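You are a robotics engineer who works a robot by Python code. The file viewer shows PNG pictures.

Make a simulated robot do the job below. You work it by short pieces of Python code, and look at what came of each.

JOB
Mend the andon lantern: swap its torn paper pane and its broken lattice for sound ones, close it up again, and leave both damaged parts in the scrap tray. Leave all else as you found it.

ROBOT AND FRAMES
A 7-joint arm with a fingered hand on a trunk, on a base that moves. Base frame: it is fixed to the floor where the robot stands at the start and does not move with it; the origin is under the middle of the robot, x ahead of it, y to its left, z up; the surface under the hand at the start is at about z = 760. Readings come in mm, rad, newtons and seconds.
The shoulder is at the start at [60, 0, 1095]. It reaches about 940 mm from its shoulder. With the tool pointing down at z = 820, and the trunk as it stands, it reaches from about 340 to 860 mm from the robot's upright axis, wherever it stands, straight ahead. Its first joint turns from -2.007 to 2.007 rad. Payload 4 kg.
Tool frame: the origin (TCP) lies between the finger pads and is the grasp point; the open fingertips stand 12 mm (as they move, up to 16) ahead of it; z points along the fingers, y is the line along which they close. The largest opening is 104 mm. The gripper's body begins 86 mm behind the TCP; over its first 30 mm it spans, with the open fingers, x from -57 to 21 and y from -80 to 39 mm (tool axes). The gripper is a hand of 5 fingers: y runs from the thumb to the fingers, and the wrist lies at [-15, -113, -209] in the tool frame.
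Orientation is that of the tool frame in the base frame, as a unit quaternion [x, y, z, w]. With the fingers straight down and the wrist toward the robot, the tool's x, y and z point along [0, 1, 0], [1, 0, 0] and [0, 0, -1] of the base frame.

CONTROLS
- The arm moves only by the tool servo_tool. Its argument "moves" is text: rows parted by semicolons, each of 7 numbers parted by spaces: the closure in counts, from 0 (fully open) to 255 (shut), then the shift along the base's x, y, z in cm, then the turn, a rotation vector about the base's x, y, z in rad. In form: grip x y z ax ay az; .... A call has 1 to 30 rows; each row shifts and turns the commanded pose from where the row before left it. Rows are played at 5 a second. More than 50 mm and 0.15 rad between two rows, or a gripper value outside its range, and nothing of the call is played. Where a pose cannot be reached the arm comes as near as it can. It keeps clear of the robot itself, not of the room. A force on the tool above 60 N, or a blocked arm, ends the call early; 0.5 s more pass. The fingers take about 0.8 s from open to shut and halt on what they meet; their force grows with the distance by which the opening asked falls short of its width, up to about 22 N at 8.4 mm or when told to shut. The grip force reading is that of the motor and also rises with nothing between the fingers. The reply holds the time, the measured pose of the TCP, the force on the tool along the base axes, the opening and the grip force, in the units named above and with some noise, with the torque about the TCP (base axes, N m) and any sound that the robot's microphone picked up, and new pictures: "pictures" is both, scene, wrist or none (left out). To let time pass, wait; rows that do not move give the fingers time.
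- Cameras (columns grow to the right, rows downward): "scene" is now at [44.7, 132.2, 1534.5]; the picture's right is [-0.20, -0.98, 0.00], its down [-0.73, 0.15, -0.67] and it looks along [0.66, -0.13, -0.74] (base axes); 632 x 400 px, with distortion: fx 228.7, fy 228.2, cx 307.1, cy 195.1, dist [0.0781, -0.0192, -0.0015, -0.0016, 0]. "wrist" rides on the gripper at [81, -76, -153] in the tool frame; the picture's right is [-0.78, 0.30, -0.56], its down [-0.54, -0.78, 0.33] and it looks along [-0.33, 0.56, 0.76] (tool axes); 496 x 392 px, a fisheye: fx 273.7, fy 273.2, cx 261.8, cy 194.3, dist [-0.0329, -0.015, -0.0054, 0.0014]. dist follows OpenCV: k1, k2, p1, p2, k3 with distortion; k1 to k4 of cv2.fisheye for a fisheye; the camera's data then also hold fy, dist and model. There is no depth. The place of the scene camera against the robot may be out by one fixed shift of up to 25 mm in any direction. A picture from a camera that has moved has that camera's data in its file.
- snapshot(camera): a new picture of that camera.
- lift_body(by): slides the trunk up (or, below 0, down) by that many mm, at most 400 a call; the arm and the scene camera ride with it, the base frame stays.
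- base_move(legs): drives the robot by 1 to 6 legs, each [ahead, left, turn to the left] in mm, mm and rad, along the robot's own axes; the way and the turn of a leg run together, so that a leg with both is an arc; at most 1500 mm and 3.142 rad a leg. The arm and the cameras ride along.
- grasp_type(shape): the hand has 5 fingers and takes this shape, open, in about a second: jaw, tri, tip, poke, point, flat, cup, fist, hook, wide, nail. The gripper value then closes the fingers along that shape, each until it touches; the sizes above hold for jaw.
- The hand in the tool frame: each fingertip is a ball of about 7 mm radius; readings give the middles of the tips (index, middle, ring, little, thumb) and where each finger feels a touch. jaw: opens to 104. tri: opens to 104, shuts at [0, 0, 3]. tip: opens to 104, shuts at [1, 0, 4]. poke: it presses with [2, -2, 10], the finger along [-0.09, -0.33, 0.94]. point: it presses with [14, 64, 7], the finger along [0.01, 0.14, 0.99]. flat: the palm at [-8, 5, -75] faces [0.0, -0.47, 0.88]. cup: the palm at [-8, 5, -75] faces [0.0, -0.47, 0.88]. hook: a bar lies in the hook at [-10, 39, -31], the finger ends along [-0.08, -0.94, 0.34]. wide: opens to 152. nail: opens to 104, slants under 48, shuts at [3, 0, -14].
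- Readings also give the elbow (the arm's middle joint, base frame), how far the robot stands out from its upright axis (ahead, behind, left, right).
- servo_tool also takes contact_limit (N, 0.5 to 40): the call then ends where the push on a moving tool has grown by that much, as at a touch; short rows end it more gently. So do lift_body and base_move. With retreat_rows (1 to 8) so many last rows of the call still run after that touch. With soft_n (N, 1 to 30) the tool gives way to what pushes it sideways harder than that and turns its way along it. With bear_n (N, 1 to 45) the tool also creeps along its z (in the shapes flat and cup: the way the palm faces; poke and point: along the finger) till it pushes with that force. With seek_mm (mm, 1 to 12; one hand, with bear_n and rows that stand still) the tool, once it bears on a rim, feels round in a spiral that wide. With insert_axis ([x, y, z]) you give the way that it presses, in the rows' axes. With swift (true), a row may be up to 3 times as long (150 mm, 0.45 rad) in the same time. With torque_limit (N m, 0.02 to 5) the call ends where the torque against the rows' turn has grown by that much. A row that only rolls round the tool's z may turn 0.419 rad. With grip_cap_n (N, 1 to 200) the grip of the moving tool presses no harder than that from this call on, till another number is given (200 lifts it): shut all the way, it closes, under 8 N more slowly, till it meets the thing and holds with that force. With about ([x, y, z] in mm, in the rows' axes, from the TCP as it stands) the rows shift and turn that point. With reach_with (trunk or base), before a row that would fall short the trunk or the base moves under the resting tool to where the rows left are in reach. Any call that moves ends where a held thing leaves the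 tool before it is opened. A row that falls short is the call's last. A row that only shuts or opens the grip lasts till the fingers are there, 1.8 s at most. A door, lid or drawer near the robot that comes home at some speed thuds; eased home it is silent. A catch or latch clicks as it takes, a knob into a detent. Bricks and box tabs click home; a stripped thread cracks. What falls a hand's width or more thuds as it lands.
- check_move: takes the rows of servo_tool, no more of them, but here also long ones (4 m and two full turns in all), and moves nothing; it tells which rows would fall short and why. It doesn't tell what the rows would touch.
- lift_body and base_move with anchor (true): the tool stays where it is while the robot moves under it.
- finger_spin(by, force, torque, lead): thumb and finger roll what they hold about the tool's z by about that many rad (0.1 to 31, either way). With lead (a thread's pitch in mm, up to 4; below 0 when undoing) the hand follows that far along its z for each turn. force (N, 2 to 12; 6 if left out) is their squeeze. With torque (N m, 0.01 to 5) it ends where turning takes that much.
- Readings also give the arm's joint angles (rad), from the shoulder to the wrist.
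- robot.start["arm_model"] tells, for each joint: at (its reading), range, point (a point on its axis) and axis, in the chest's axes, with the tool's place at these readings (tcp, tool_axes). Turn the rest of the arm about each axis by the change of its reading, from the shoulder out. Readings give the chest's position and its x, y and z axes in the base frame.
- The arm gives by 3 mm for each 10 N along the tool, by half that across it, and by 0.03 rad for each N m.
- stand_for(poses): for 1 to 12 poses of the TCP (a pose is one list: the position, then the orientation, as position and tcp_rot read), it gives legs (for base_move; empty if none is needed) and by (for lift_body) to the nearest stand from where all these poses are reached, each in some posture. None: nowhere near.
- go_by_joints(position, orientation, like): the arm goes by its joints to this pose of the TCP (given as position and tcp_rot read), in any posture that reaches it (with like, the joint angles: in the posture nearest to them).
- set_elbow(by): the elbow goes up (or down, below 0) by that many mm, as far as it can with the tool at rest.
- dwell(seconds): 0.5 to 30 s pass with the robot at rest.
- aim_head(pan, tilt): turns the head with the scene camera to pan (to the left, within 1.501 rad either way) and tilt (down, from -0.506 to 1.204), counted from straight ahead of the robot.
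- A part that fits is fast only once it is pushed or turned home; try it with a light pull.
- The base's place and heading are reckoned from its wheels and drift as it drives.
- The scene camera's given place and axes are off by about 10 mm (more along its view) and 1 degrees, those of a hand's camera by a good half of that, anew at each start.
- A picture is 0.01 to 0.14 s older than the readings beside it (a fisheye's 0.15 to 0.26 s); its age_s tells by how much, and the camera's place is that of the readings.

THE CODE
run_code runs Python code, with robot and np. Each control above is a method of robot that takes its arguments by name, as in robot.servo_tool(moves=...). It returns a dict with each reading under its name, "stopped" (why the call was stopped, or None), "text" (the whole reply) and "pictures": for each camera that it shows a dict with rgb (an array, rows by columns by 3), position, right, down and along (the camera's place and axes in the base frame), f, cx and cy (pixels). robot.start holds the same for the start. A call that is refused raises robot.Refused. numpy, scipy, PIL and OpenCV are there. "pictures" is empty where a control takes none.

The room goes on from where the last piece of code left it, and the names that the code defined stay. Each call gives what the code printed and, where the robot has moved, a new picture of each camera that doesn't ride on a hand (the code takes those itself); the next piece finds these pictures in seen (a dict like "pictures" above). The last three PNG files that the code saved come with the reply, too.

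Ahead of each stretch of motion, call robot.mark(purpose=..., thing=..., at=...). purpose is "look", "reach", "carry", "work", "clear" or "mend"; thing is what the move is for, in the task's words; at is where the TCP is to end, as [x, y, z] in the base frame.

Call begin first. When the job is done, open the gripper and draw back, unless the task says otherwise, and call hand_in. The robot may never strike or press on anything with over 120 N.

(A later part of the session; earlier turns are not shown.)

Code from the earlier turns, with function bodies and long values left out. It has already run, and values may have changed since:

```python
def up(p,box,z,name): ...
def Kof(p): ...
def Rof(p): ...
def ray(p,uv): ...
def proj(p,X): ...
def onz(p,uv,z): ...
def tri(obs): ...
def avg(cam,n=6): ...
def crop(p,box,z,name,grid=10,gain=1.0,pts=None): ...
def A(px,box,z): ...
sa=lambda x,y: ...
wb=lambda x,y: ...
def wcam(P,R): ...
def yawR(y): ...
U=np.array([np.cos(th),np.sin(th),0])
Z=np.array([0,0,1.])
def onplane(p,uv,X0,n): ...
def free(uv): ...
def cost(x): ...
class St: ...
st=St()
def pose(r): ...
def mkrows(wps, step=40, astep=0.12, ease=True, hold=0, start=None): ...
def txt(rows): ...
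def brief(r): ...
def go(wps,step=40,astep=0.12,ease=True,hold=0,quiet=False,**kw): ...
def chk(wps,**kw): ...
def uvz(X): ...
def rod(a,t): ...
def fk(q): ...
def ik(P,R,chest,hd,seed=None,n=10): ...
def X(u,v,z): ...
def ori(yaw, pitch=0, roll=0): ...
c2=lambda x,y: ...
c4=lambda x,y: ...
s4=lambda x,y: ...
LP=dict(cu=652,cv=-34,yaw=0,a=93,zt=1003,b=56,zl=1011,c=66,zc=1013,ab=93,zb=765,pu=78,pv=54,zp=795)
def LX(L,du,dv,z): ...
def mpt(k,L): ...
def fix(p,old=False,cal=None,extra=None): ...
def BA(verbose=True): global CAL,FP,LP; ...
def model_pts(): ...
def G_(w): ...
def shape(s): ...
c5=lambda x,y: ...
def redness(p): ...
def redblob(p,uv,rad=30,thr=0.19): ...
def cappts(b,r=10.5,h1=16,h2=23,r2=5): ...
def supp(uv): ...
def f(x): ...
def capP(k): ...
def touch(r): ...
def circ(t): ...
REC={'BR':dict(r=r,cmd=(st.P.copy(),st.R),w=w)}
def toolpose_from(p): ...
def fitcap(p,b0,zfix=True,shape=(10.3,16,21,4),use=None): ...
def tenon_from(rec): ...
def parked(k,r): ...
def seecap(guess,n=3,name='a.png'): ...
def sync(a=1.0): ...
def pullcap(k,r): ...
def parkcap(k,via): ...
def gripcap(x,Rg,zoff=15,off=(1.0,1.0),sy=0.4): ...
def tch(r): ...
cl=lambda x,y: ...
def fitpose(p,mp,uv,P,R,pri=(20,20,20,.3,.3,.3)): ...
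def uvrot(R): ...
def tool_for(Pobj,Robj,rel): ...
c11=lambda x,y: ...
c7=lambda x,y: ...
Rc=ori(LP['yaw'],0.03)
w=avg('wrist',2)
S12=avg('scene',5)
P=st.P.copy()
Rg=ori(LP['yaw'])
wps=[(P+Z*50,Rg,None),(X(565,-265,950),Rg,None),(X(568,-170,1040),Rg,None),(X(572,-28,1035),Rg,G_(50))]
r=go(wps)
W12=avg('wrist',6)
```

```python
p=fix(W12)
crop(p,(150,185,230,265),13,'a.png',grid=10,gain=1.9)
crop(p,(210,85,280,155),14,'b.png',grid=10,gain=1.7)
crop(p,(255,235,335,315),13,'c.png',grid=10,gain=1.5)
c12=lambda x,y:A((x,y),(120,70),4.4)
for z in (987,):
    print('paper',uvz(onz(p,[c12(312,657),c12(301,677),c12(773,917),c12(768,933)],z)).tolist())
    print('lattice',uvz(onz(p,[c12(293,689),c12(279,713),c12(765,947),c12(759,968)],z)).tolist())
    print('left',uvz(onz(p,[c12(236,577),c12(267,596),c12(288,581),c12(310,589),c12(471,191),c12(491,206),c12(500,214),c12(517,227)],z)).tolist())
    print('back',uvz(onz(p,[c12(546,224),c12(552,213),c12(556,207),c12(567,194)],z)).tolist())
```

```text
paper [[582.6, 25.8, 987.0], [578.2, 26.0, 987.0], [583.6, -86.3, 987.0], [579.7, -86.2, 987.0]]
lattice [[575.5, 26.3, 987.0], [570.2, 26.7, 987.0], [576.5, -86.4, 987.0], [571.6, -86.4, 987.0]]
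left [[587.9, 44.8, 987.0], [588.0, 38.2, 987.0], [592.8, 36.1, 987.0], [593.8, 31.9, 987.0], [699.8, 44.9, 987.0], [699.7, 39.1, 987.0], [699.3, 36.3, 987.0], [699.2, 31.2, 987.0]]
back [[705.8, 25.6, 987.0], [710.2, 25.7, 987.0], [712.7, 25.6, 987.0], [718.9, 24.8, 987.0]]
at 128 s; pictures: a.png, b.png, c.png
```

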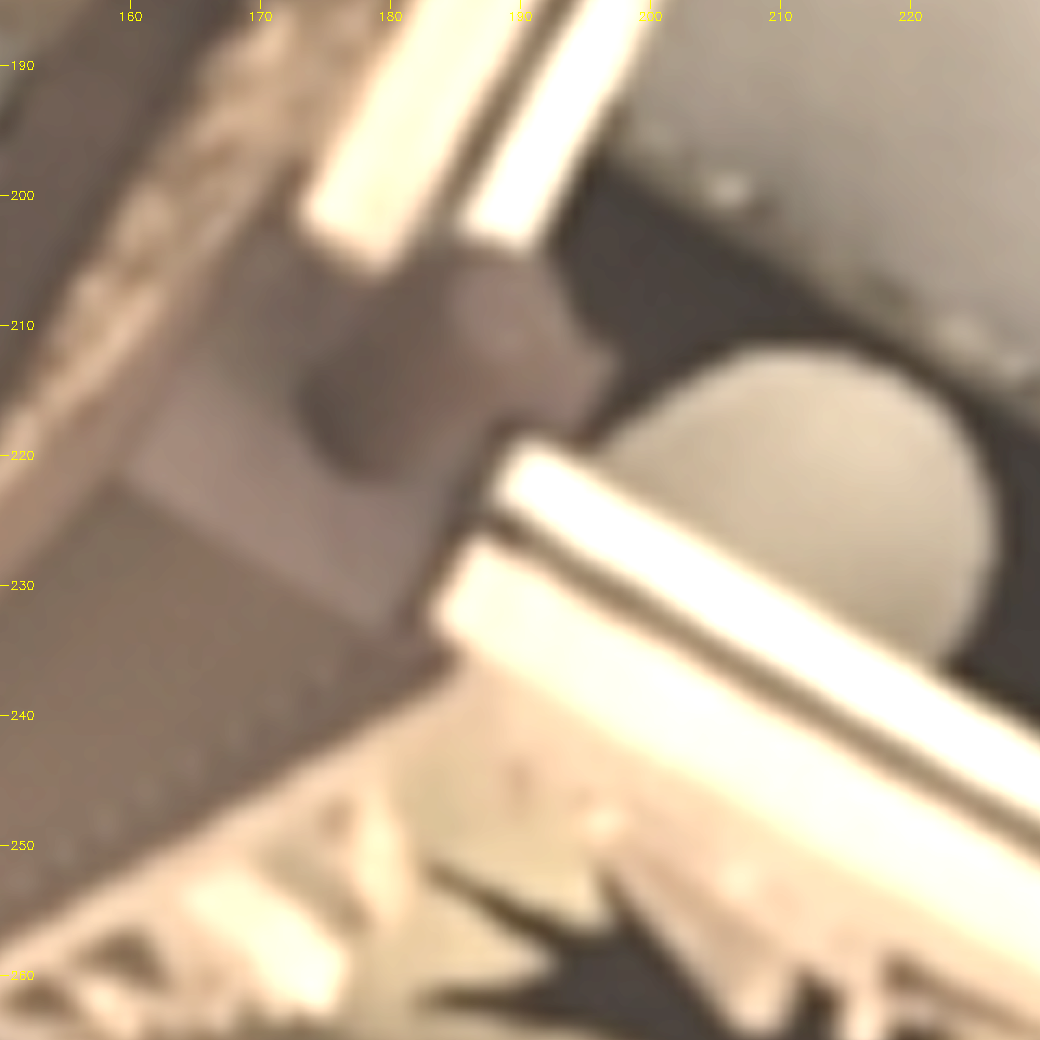

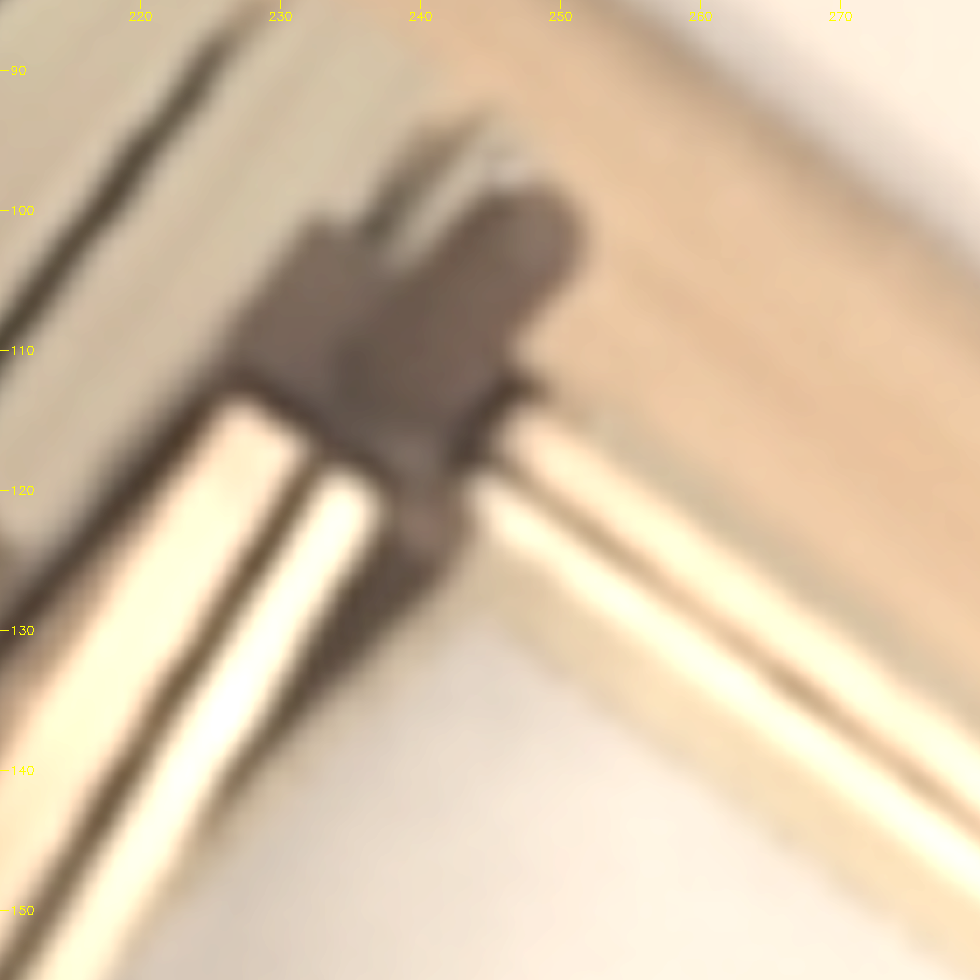

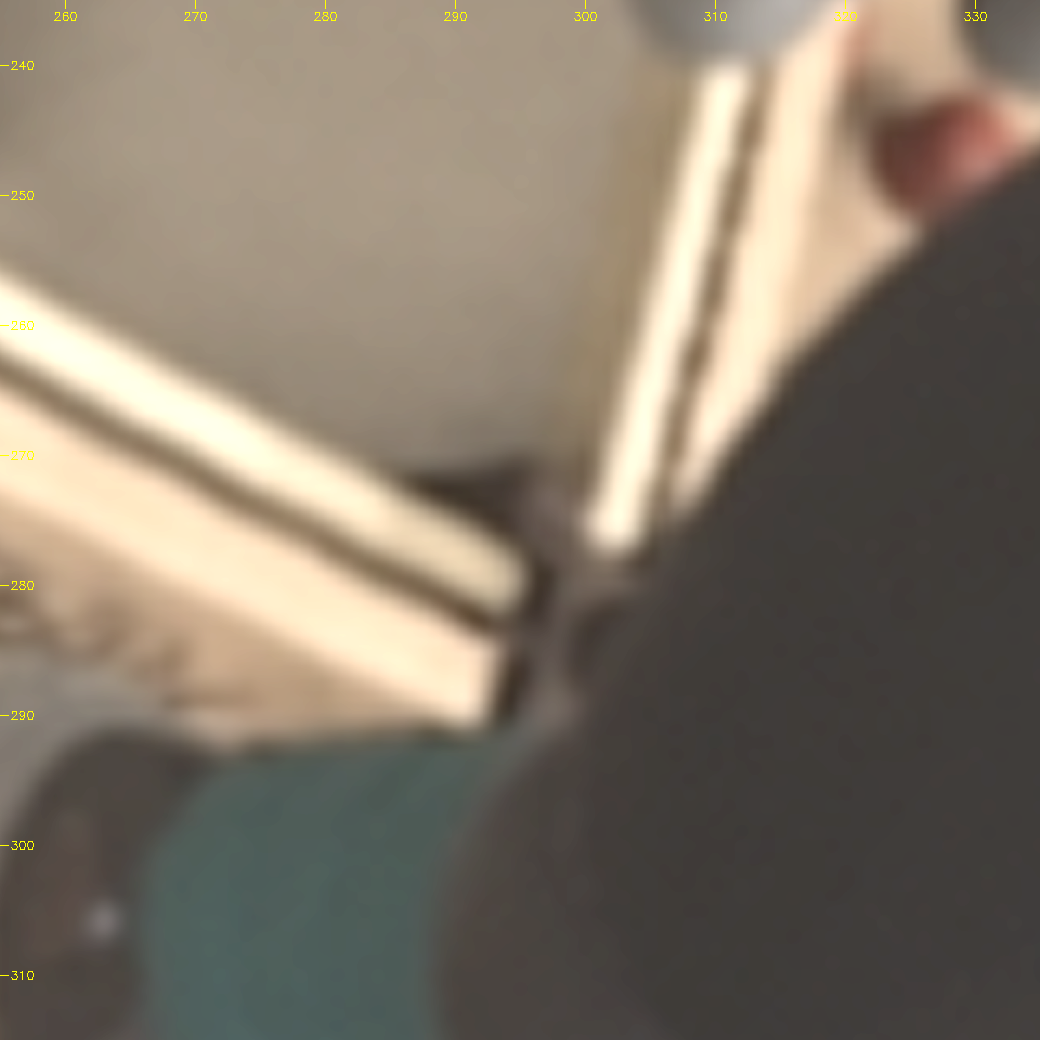

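```python
Pg=X(576.8,-26,985); Rg=ori(0.008)
def traypath():
    return [(X(600,110,1222),ori(0.9),255),(X(640,200,1170),ori(2.0),255),(X(640,205,1060),ori(2.9,0.25),255),(X(610,205,930),ori(np.pi,0.8),255),(X(590,205,850),ori(np.pi,1.25),255)]
def chk_long(wps):
    P,R=st.P,st.R; rows=[]
    for p_,r_,g in wps:
        rows.append([255,*((p_-P)/10),*(r_*R.inv()).as_rotvec()]); P,R=p_,r_
    print(robot.check_move(moves=txt(rows))['text'])
chk_long([(Pg,Rg,255),(Pg+Z*120,Rg,255),(Pg+Z*235,Rg,255)]+traypath()+[(X(590,205,826),ori(np.pi,1.27),255)])
ch=np.array(st.last['chest position'])
for P_,R_,_ in traypath():
    o=ik(P_,R_,ch,-0.187,n=6)
    for e,m,q in o[:2]:
        pts=fk(q)[2]@rod([0,0,1],-0.187).T+ch; print(uvz(P_)[0],e,round(m,2),q.round(2),'elbow',uvz(pts[3])[0],'wrist',uvz(pts[5])[0])
```

```text
every row is in reach
fingertips at the last pose, as now bent (base frame): [[611.0, 89.0, 794.0], [614.0, 105.0, 794.0], [613.0, 122.0, 794.0], [604.0, 140.0, 796.0], [630.0, 91.0, 856.0]]
[ 600.  110. 1222.] 0.0 0.49 [-1.46  0.68 -2.01  2.15 -1.88 -1.49  1.35] elbow [ 300.6  256.5 1499.9] wrist [ 541.2   11.8 1431.3]
[ 600.  110. 1222.] 0.0 0.49 [-1.46  0.68 -2.01  2.15 -1.88 -1.49  1.35] elbow [ 300.6  256.5 1499.9] wrist [ 541.2   11.8 1431.3]
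[ 640.  200. 1170.] 0.0 0.87 [ 0.71  0.72  1.24  1.73 -0.03  1.14 -1.55] elbow [ 450.5 -113.6 1492.9] wrist [ 700.8  103.  1379.3]
[ 640.  200. 1170.] 0.0 0.87 [ 0.71  0.72  1.25  1.73 -0.03  1.14 -1.55] elbow [ 450.9 -114.4 1492.2] wrist [ 700.8  103.  1379.3]
[ 640.  205. 1060.] 0.0 0.82 [ 0.34  0.82  0.98  1.73 -0.36  1.19 -2.18] elbow [ 517.   -48.5 1468.5] wrist [ 698.4  192.4 1290.9]
[ 640.  205. 1060.] 0.0 0.8 [ 0.32  0.8   0.96  1.73 -0.34  1.18 -2.2 ] elbow [ 515.   -44.5 1471.9] wrist [ 698.4  192.3 1290.9]
[610. 205. 930.] 0.0 0.49 [ 0.32  1.22  1.09  2.17  1.45 -1.02  1.83] elbow [ 587.8  -68.2 1349.7] wrist [ 538.9  220.  1157.2]
[610. 205. 930.] 0.0 0.49 [-0.27  0.75  0.38  2.17  1.91 -0.35  1.72] elbow [ 506.7  100.3 1484.5] wrist [ 538.9  220.  1157.2]
[590. 205. 850.] 0.0 0.44 [-1.44  1.3  -0.46  2.21  0.3  -0.51 -2.07] elbow [ 322.2  370.7 1321.6] wrist [ 427.2  219.9 1023.7]
[590. 205. 850.] 0.0 0.44 [ 0.28  1.81  0.89  2.21  0.43 -1.57  2.23] elbow [ 603.1  -57.1 1145.2] wrist [ 427.2  220.  1023.6]
at 128 s; pictures: scene
```

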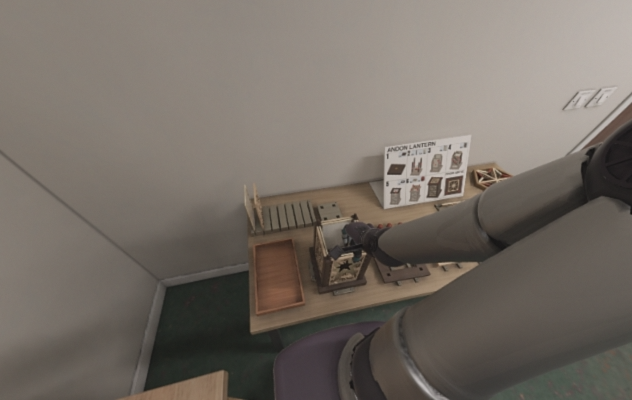

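```python
robot.mark(purpose='reach',thing='broken lattice and torn paper pane',at=list(Pg.round()))
sync(0.6)
r=go([(Pg+Z*1.0,Rg,G_(34))],step=14,contact_limit=4)
if not r['stopped']:
    r=go([(None,None,255)],hold=5,grip_cap_n=5)
W13=avg('wrist',4); crop(fix(W13),(120,70,380,340),4.4,'a.png',grid=20,gain=1.3)
```

```text
time_s: 130.5 | position: [561.9, -131.5, 986.1] | tcp_rot: [0.767, 0.641, -0.002, -0.001] | ft_force: [-0.5, 0.2, -0.2] | wrist_torque: [0.02, 0.01, 0.01] | grip_width: 33.3 | finger_force: 0.1 | fingertips: [[6.2, 24.8, 4.1], [-11.1, 24.0, 4.2], [-27.3, 24.7, 0.1], [-42.2, 27.3, -12.0], [-0.2, -23.2, 3.6]] | joint angles: [0.983, 0.541, 0.606, 2.548, -0.04, -0.436, -0.504] | elbow: [347.5, -182.9, 1530.9] | joints allow a turn about the tool's z of: [6.283, -4.189]
   err [-0.3  0.2  0.1] [-0.001  0.004 -0.002] stopped: None rows 5
time_s: 136.6 | position: [561.8, -131.4, 986.3] | tcp_rot: [0.767, 0.642, -0.002, -0.001] | ft_force: [0.6, -0.6, 0.4] | mean force: [-0.03, 0.08, 0.72] | wrist_torque: [-0.04, 0.0, 0.03] | grip_width: 8.2 | finger_force: 4.9 | fingertips: [[6.4, 5.5, 3.2], [-10.2, 6.2, 2.7], [-26.5, 5.0, 2.0], [-43.0, 3.7, -12.4], [0.0, -17.4, 2.5]] | touch: [[6.3, 0.5, 4.2], [-9.8, -0.3, 2.4], [-26.7, -0.2, 2.3], -, [0.2, -12.4, 5.0]] | joint angles: [0.983, 0.541, 0.607, 2.548, -0.042, -0.435, -0.504] | elbow: [347.5, -182.9, 1530.9] | joints allow a turn about the tool's z of: [6.283, -4.189]
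   err [-0.4  0.3  0.3] [-0.001  0.004  0.   ] stopped: None rows 6
at 137 s; pictures: scene, a.png
```

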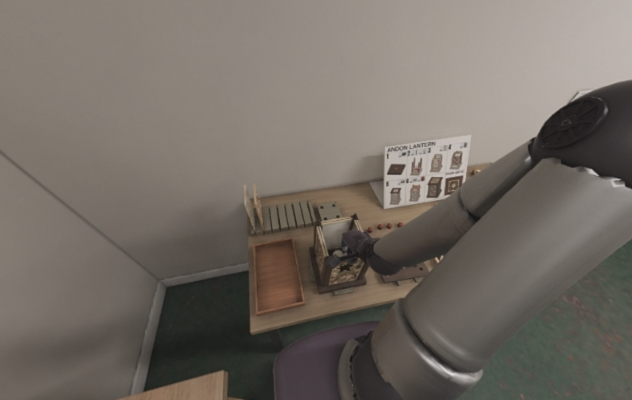

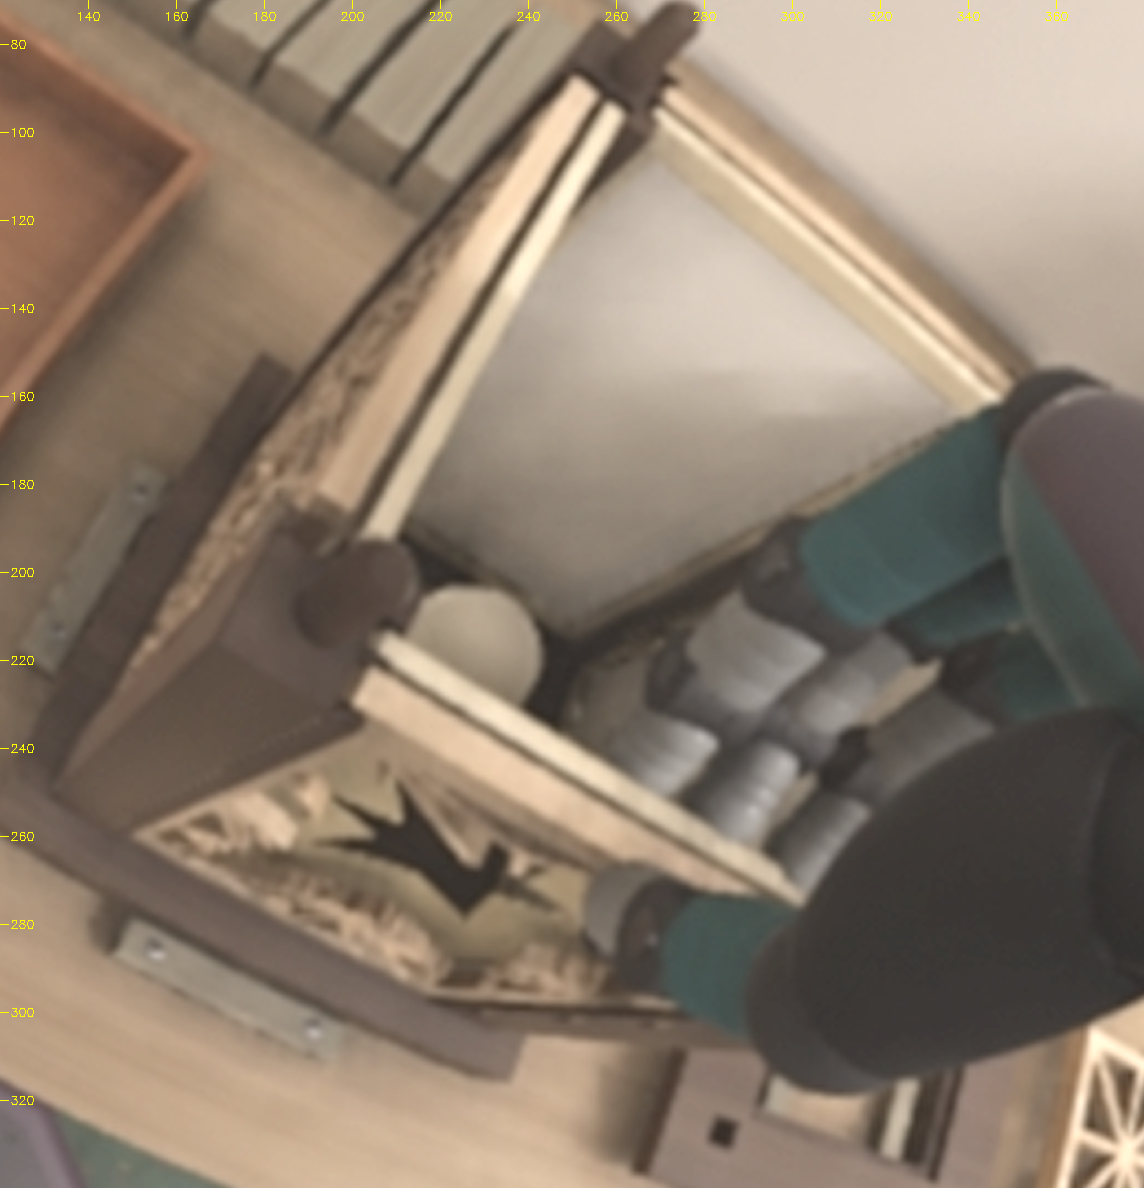

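```python
p=fix(W13); p12=fix(W12)
crop(p,(160,165,240,245),13,'a.png',grid=10,gain=1.9)
for nm,a_,b_ in [('paperFL in',c12(312,657),c12(386,634)),('paperFL out',c12(301,677),c12(372,653)),('latFL in',c12(293,689),c12(367,669)),('latFL out',c12(279,713),c12(352,700)),
  ('post outer corner',(159.3,220.5),c12(222,648)),('leftlat far',c12(471,191),c12(574,72)),('leftpap far',c12(517,227),c12(624,116)),('backpap',c12(546,224),c12(655,114)),('leftlat near',c12(236,577),c12(317,490)),('scrL',c12(130,947),c12(155,952)),('paneBL',c12(107,845),c12(132,835))]:
    z={'scrL':768,'paneBL':788}.get(nm,987)
    t=tri([(p12,a_),(p,b_)]); print(nm,uvz(onz(p12,[a_],z))[0],uvz(onz(p,[b_],z))[0],'tri',uvz(t[0])[0],t[1])
```

```text
paperFL in [582.6  25.8 987. ] [575.2  27.  987. ] tri [614.6   9.2 908.4] [array([0.6, 1.7]), array([-0.7, -2. ])]
paperFL out [578.2  26.  987. ] [571.5  27.6 987. ] tri [609.6   9.4 906.5] [array([0.5, 1.3]), array([-0.5, -1.5])]
latFL in [575.5  26.3 987. ] [569.   27.2 987. ] tri [600.4  12.2 919.2] [array([0.5, 1.7]), array([-0.6, -2. ])]
latFL out [570.2  26.7 987. ] [563.8  27.2 987. ] tri [590.9  13.5 924.9] [array([0.4, 2.1]), array([-0.5, -2.5])]
post outer corner [567.9  47.2 987. ] [560.2  46.4 987. ] tri [603.3  36.3 880. ] [array([0.7, 2.3]), array([-0.8, -2.7])]
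leftlat far [699.8  44.9 987. ] [701.9  46.5 987. ] tri [693.   46.4 993.7] [array([-0.7, -0.5]), array([0.8, 0.6])]
leftpap far [699.2  31.2 987. ] [700.4  32.8 987. ] tri [695.7  32.6 990.6] [array([-0.6, -0.6]), array([0.7, 0.6])]
backpap [705.8  25.6 987. ] [707.7  27.2 987. ] tri [700.3  27.6 992.4] [array([-0.7, -0.6]), array([0.8, 0.7])]
leftlat near [587.9  44.8 987. ] [588.5  45.6 987. ] tri [586.4  45.5 990.4] [array([-0.5, -0.4]), array([0.6, 0.5])]
scrL [545.2  -2.5 768. ] [545.7  -2.7 768. ] tri [5.437e+02 1.000e-01 7.839e+02] [array([-0. , -0.1]), array([-0. ,  0.1])]
paneBL [569.7  22.  788. ] [571.   21.8 788. ] tri [561.4  27.3 836.4] [array([-0.1, -0.2]), array([0.1, 0.2])]
at 137 s; pictures: a.png
```

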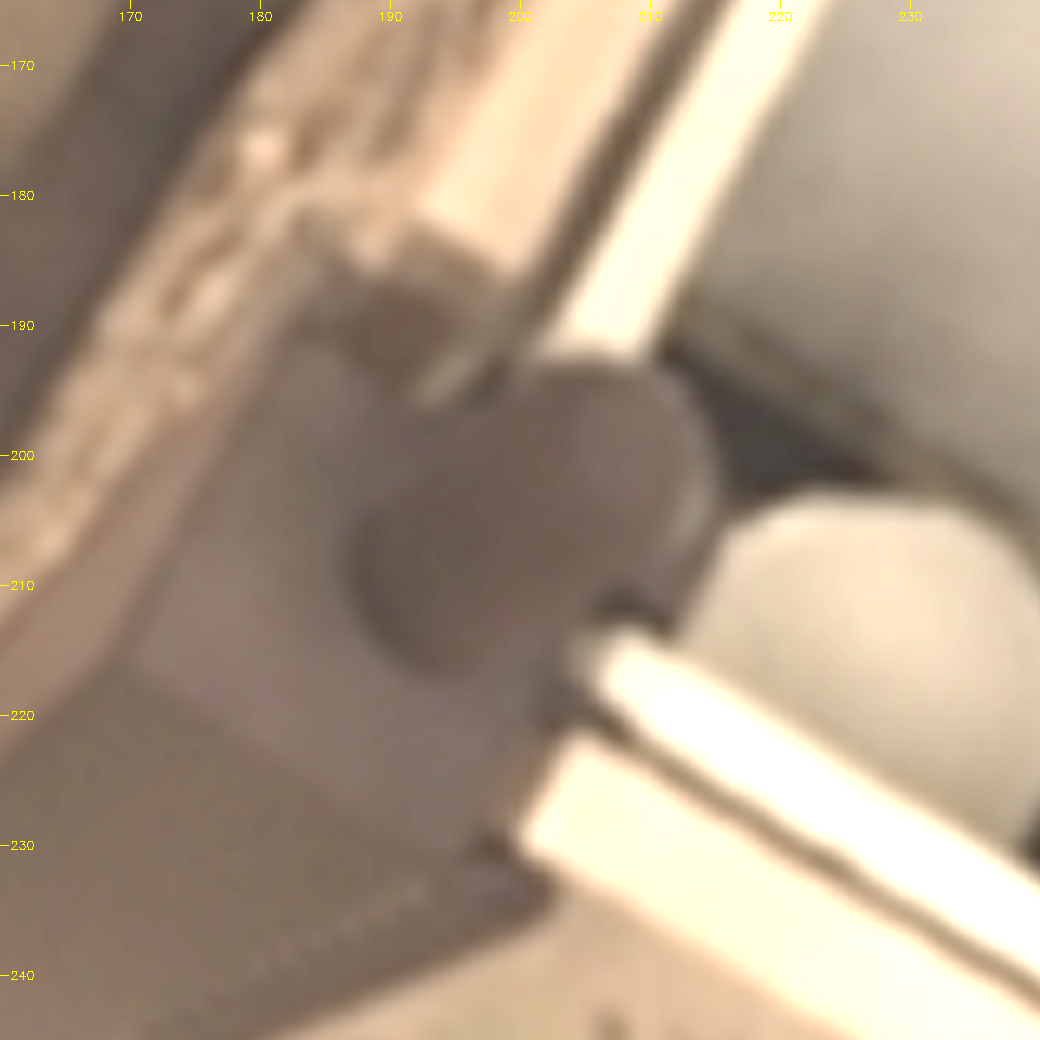

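```python
robot.mark(purpose='mend',thing='front posts of the lantern, back upright',at=list((st.P+U*6.5).round()))
r=go([(st.P+U*6.5,None,255)],step=2,contact_limit=2.5)
W14=avg('wrist',4); p=fix(W14); crop(p,(120,70,380,340),4.4,'a.png',grid=20,gain=1.3); crop(p,(160,165,240,245),13,'b.png',grid=10,gain=1.9)
```

```text
time_s: 139.1 | position: [567.1, -133.0, 987.2] | tcp_rot: [0.766, 0.643, -0.001, -0.001] | ft_force: [-0.3, 0.3, 2.2] | wrist_torque: [0.01, 0.04, 0.05] | grip_width: 8.0 | finger_force: 4.9 | fingertips: [[6.3, 6.0, 4.0], [-11.7, 6.6, 3.0], [-26.5, 5.0, 2.0], [-43.0, 3.7, -12.4], [0.5, -17.5, 3.6]] | touch: [[5.4, 1.0, 4.4], [-10.8, -0.1, 3.3], [-27.3, 0.2, 2.7], -, [0.5, -11.1, 3.2]] | joint angles: [0.962, 0.543, 0.6, 2.531, -0.024, -0.424, -0.506] | elbow: [355.2, -177.7, 1529.1] | joints allow a turn about the tool's z of: [6.283, -4.189]
   err [-1.5 -0.1  1.2] [0.    0.003 0.003] stopped: None rows 5
at 140 s; pictures: scene, a.png, b.png
```

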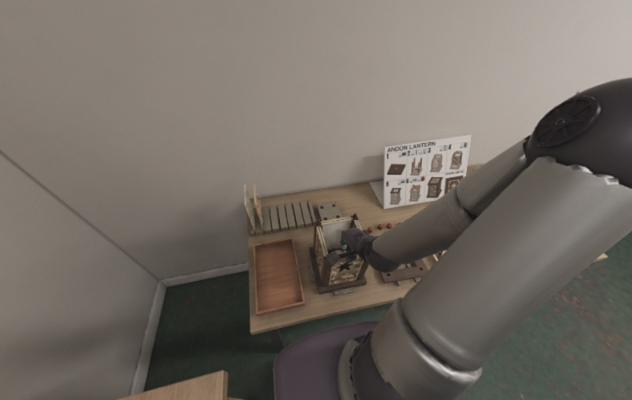

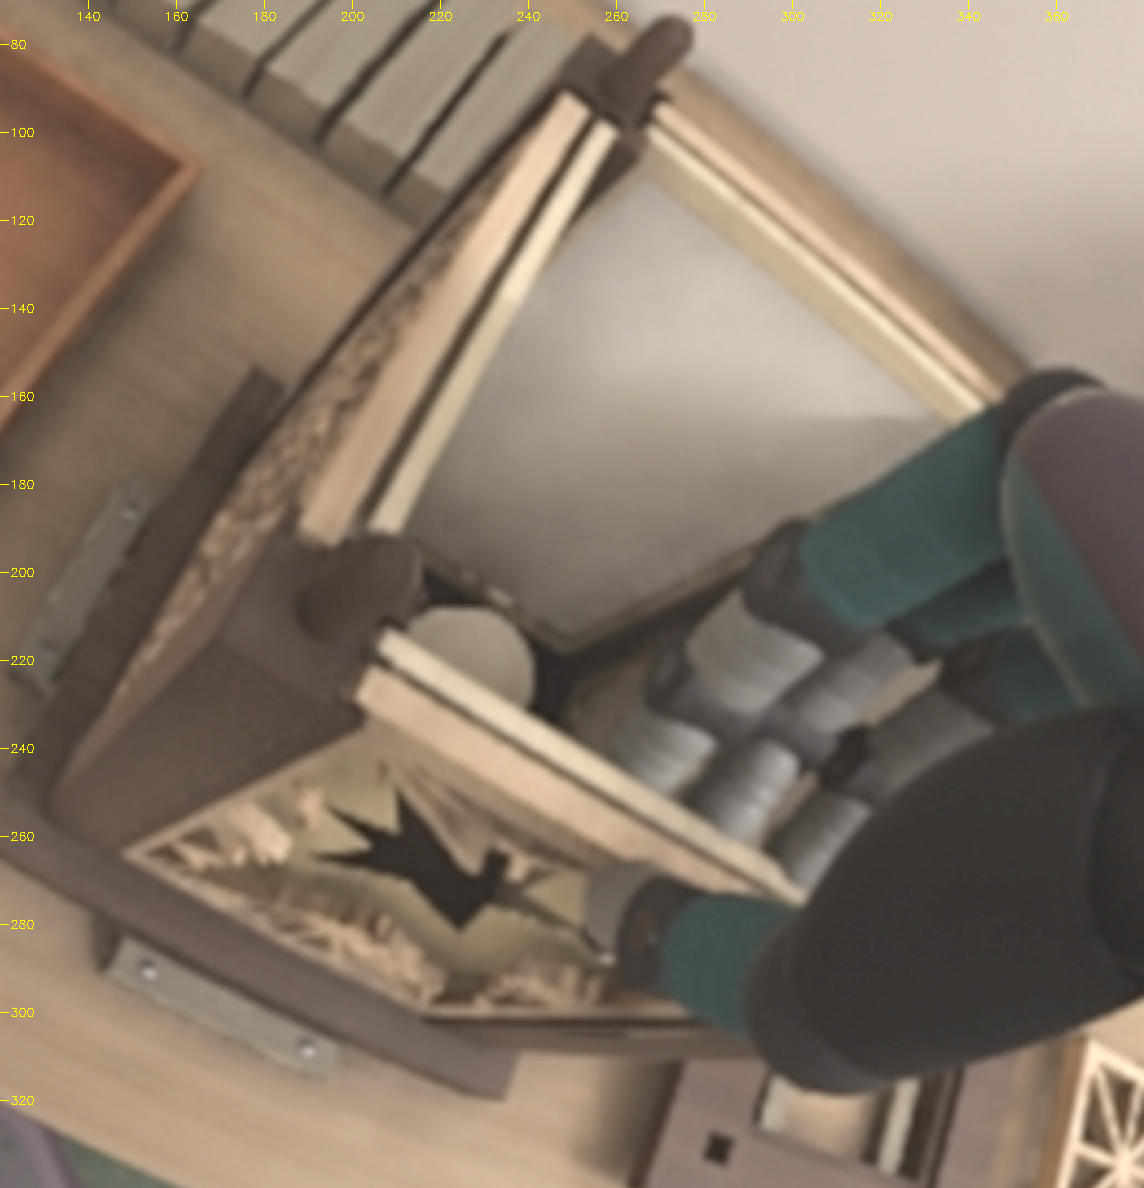

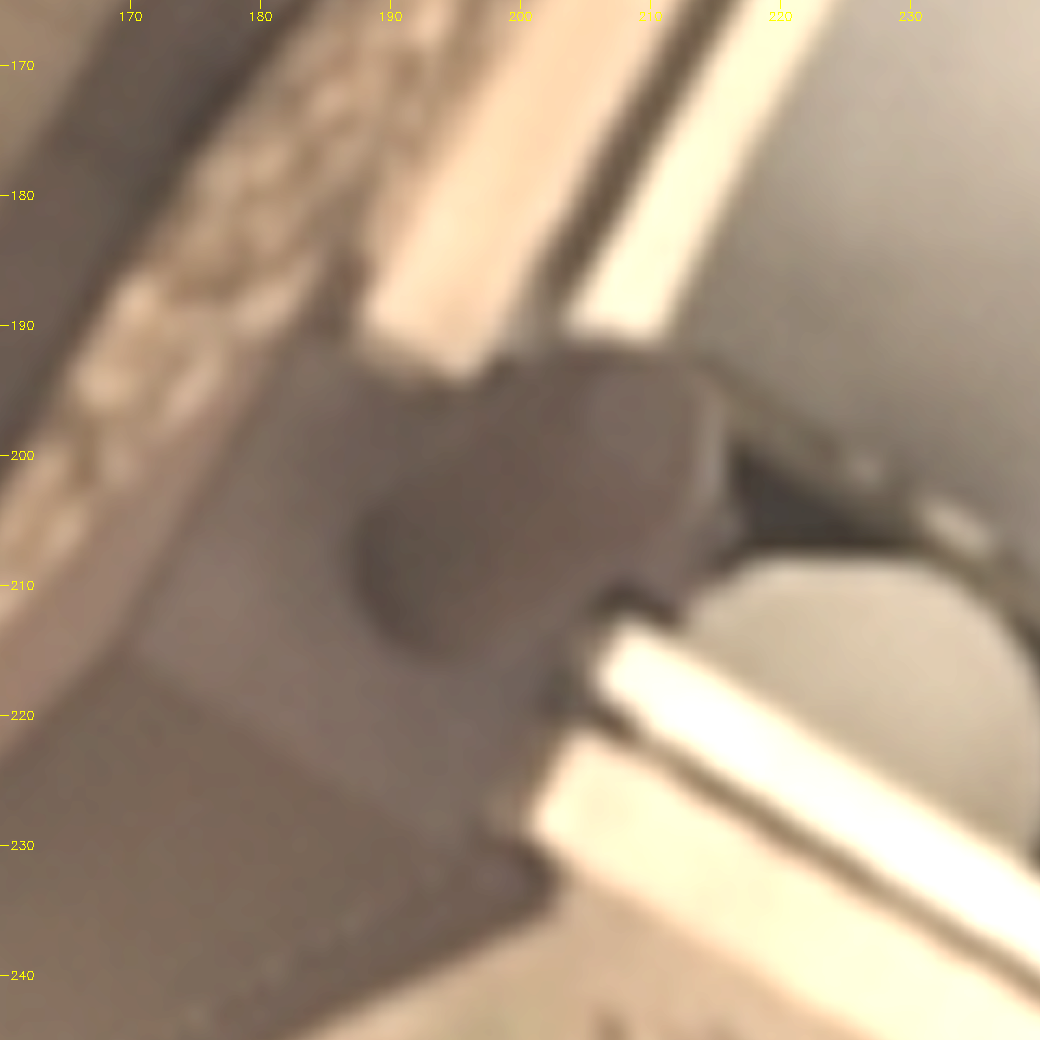

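```python
robot.mark(purpose='work',thing='broken lattice and torn pane: draw out of the grooves',at=list((st.P+Z*230).round()))
r=go([(st.P+U*1.2+Z*8,None,255)],step=3,contact_limit=7,hold=2)
W15=avg('wrist',4); p=fix(W15); crop(p,(120,70,380,340),4.4,'a.png',grid=20,gain=1.3); crop(p,(160,165,240,245),13,'b.png',grid=10,gain=1.9)
```

```text
time_s: 141.5 | position: [568.5, -132.0, 995.8] | tcp_rot: [0.767, 0.642, -0.001, -0.001] | ft_force: [-0.2, -0.1, 2.9] | mean force: [-0.48, -0.48, 2.46] | wrist_torque: [-0.01, 0.02, -0.03] | grip_width: 6.2 | finger_force: 5.2 | fingertips: [[4.7, 2.8, 2.7], [-10.7, 2.6, 3.2], [-27.3, 2.0, 0.4], [-42.9, 2.9, -11.7], [1.0, -10.1, 0.2]] | touch: [-, [-11.0, -0.2, 9.4], -, -, [-0.9, -8.9, 8.4]] | joint angles: [0.977, 0.504, 0.625, 2.532, -0.024, -0.389, -0.485] | elbow: [344.7, -174.0, 1534.9] | joints allow a turn about the tool's z of: [6.283, -4.014]
   err [-1.2  1.1  1.8] [0.    0.003 0.   ] stopped: None rows 6
at 142 s; pictures: scene, a.png, b.png
```

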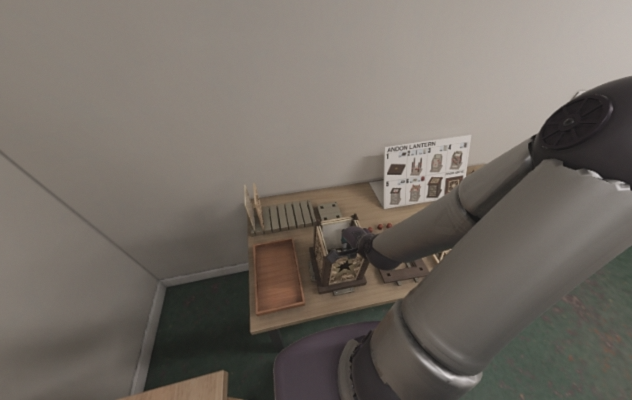

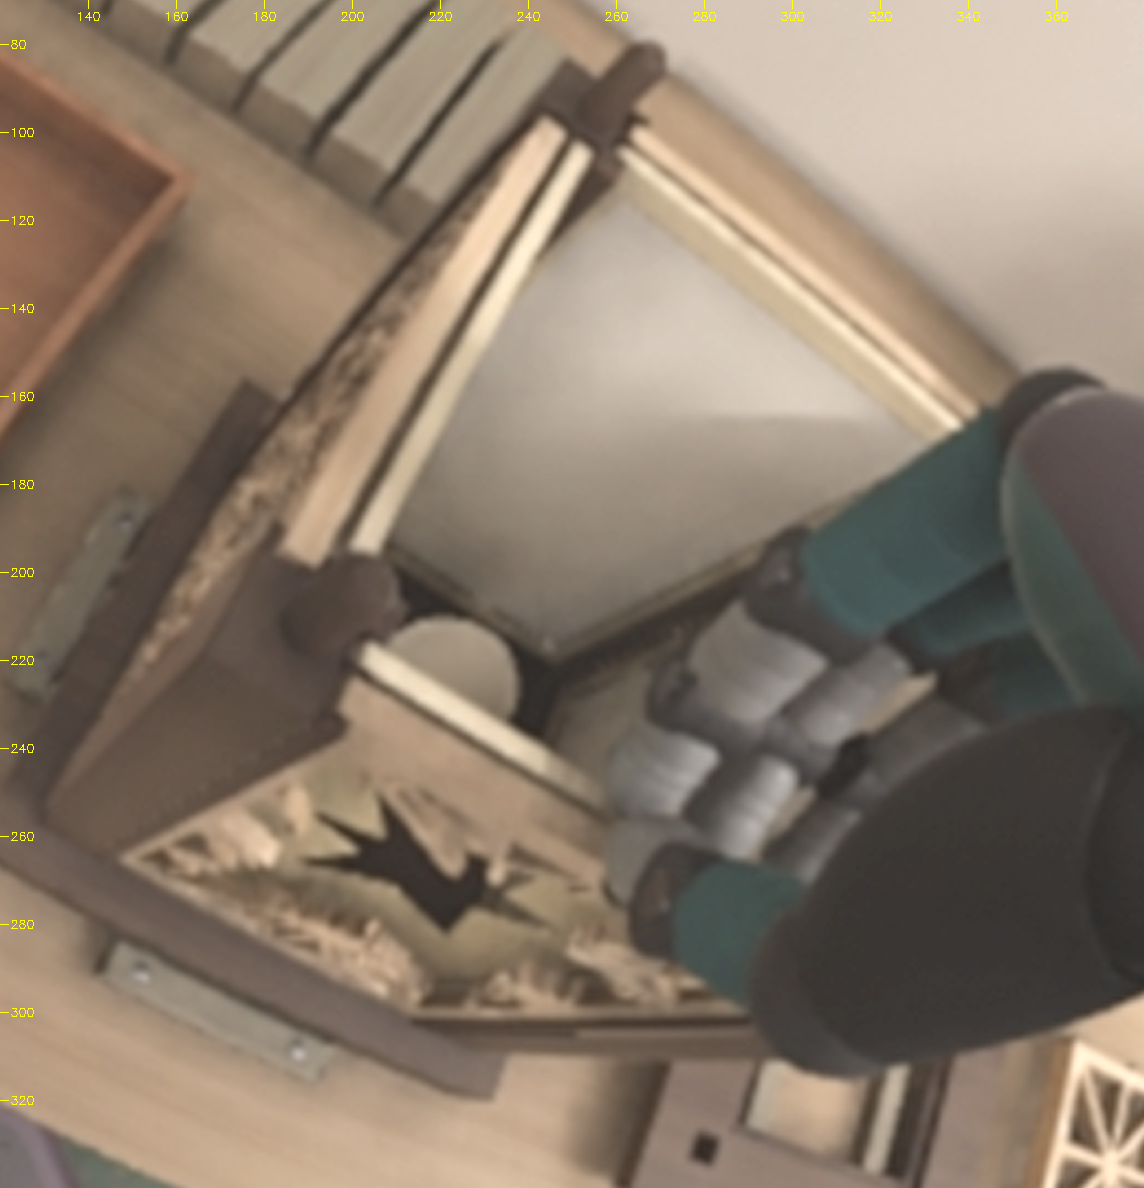

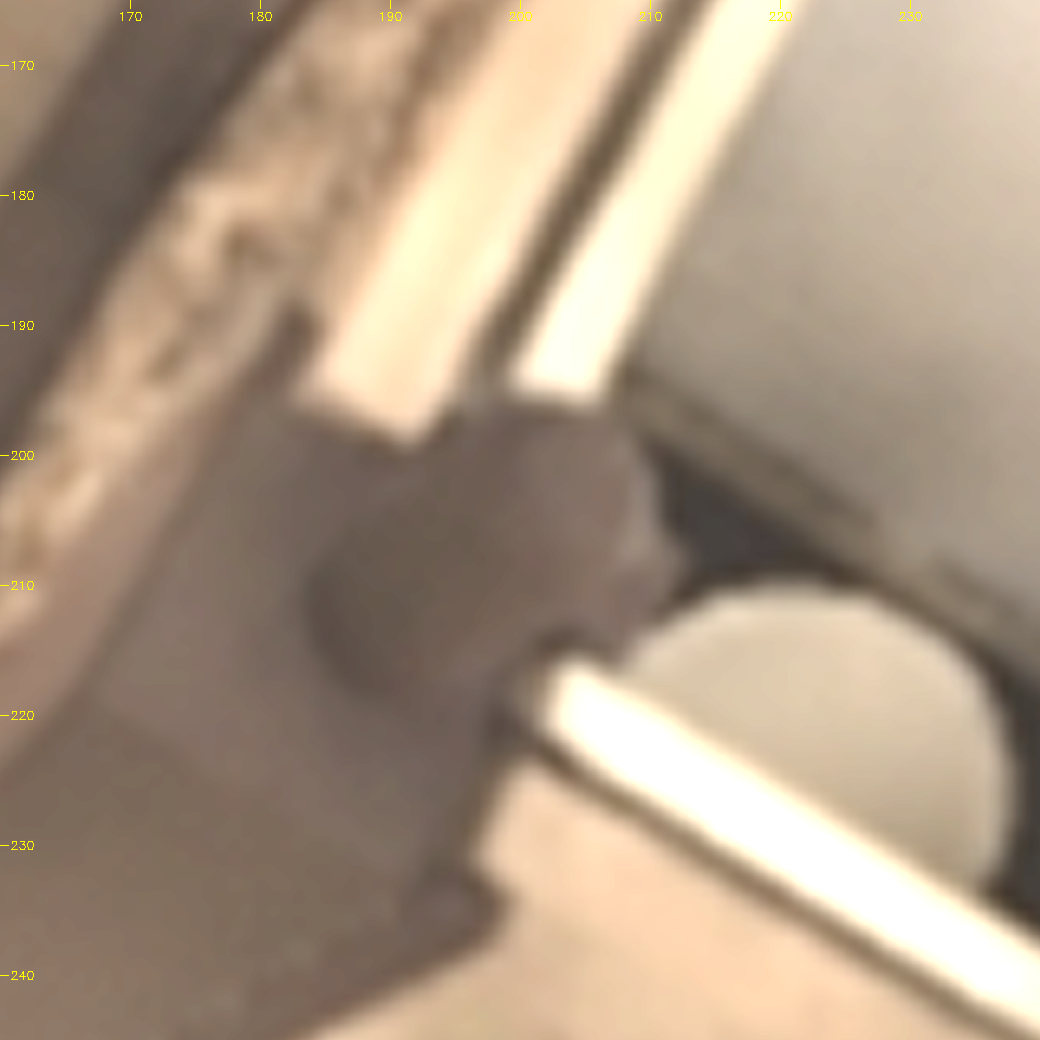

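```python
p=fix(W15); c15=lambda x,y:A((x,y),(160,165),13)
print(uvz(onz(p,[c15(572,655),c15(538,712),c15(520,760),c15(470,860),c12(600,778),c15(292,400),c15(412,445)],987)))
robot.mark(purpose='mend',thing='broken lattice and torn pane: grip anew',at=list(X(580.5,-26,982.5).round()))
r=go([(st.P+Z*1,None,G_(32))],hold=2,quiet=True)
W16=avg('wrist',3); p=fix(W16); crop(p,(160,165,240,245),13,'b.png',grid=10,gain=1.9); print(r['position'],r['fingertips'])
```

```text
[[584.3  28.2 987. ]
 [580.6  28.5 987. ]
 [577.9  28.2 987. ]
 [571.9  28.3 987. ]
 [584.6 -15.3 987. ]
 [587.8  46.8 987. ]
 [589.3  40.4 987. ]]
   err [-1.   0.7  0.8] [0.    0.003 0.   ] stopped: None rows 3
[568.7, -132.4, 995.8] [[5.9, 23.0, 3.6], [-11.0, 23.0, 3.9], [-28.5, 23.8, 1.1], [-42.2, 24.8, -12.6], [0.0, -27.1, 3.2]]
at 143 s; pictures: scene, b.png
```

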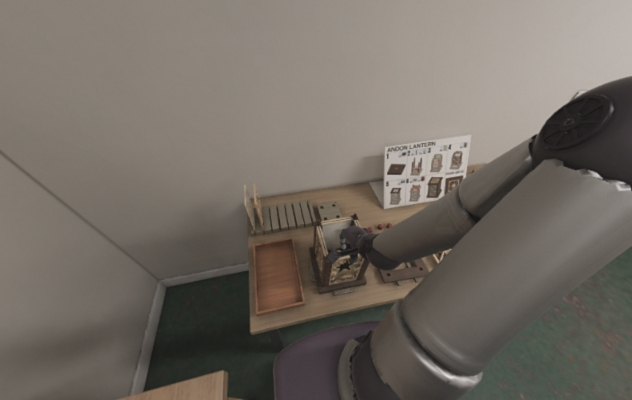

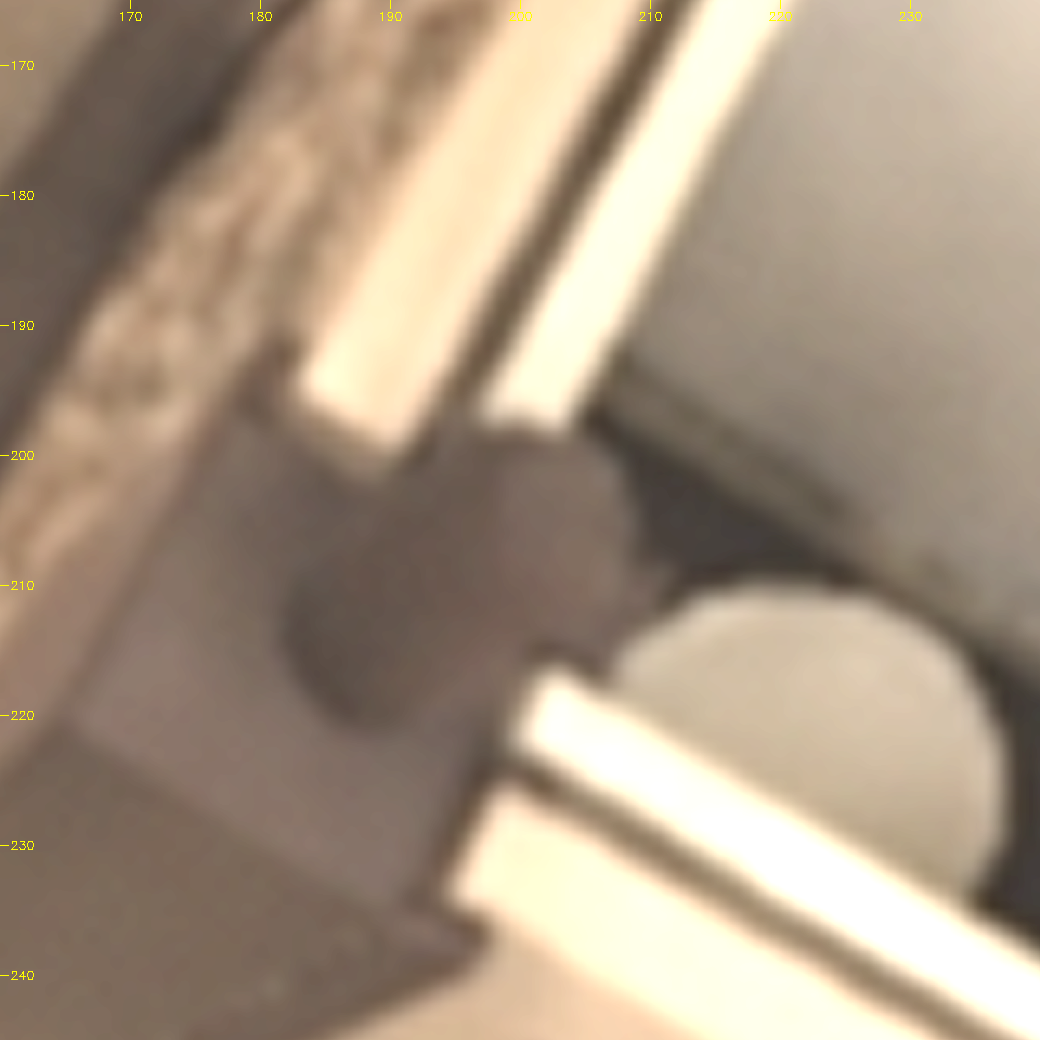

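```python
sync(0.8)
r=go([(X(580,-26,982.5),None,G_(32))],step=6,contact_limit=3,quiet=True)
r=go([(None,None,255)],hold=3,grip_cap_n=12)
W17=avg('wrist',3); p=fix(W17); crop(p,(120,70,380,340),4.4,'a.png',grid=20,gain=1.3); crop(p,(160,165,240,245),13,'b.png',grid=10,gain=1.9); print(uvz(r['position']))
```

```text
err [ 2.2 -1.6  0.6] [0.    0.001 0.   ] stopped: None rows 4
time_s: 147.2 | position: [567.6, -133.6, 983.2] | tcp_rot: [0.767, 0.642, -0.001, -0.001] | ft_force: [0.0, 0.7, -1.2] | mean force: [0.01, -0.06, 0.08] | wrist_torque: [0.01, -0.02, 0.03] | grip_width: 3.0 | finger_force: 11.7 | fingertips: [[5.6, 6.8, 4.3], [-10.7, 7.2, 3.5], [-28.3, 7.1, 0.4], [-42.0, 2.8, -12.0], [-0.6, -14.4, 2.8]] | touch: [[6.0, 2.3, 3.9], [-10.8, 2.8, 4.4], [-27.6, 2.0, -0.3], -, [0.2, -10.0, 3.0]] | joint angles: [0.955, 0.565, 0.586, 2.531, -0.031, -0.445, -0.511] | elbow: [356.1, -183.9, 1523.9] | joints allow a turn about the tool's z of: [6.283, -4.189]
   err [ 2.3 -1.4  0.7] [0.    0.001 0.   ] stopped: None rows 4
[[582.5 -26.9 983.2]]
at 147 s; pictures: scene, a.png, b.png
```

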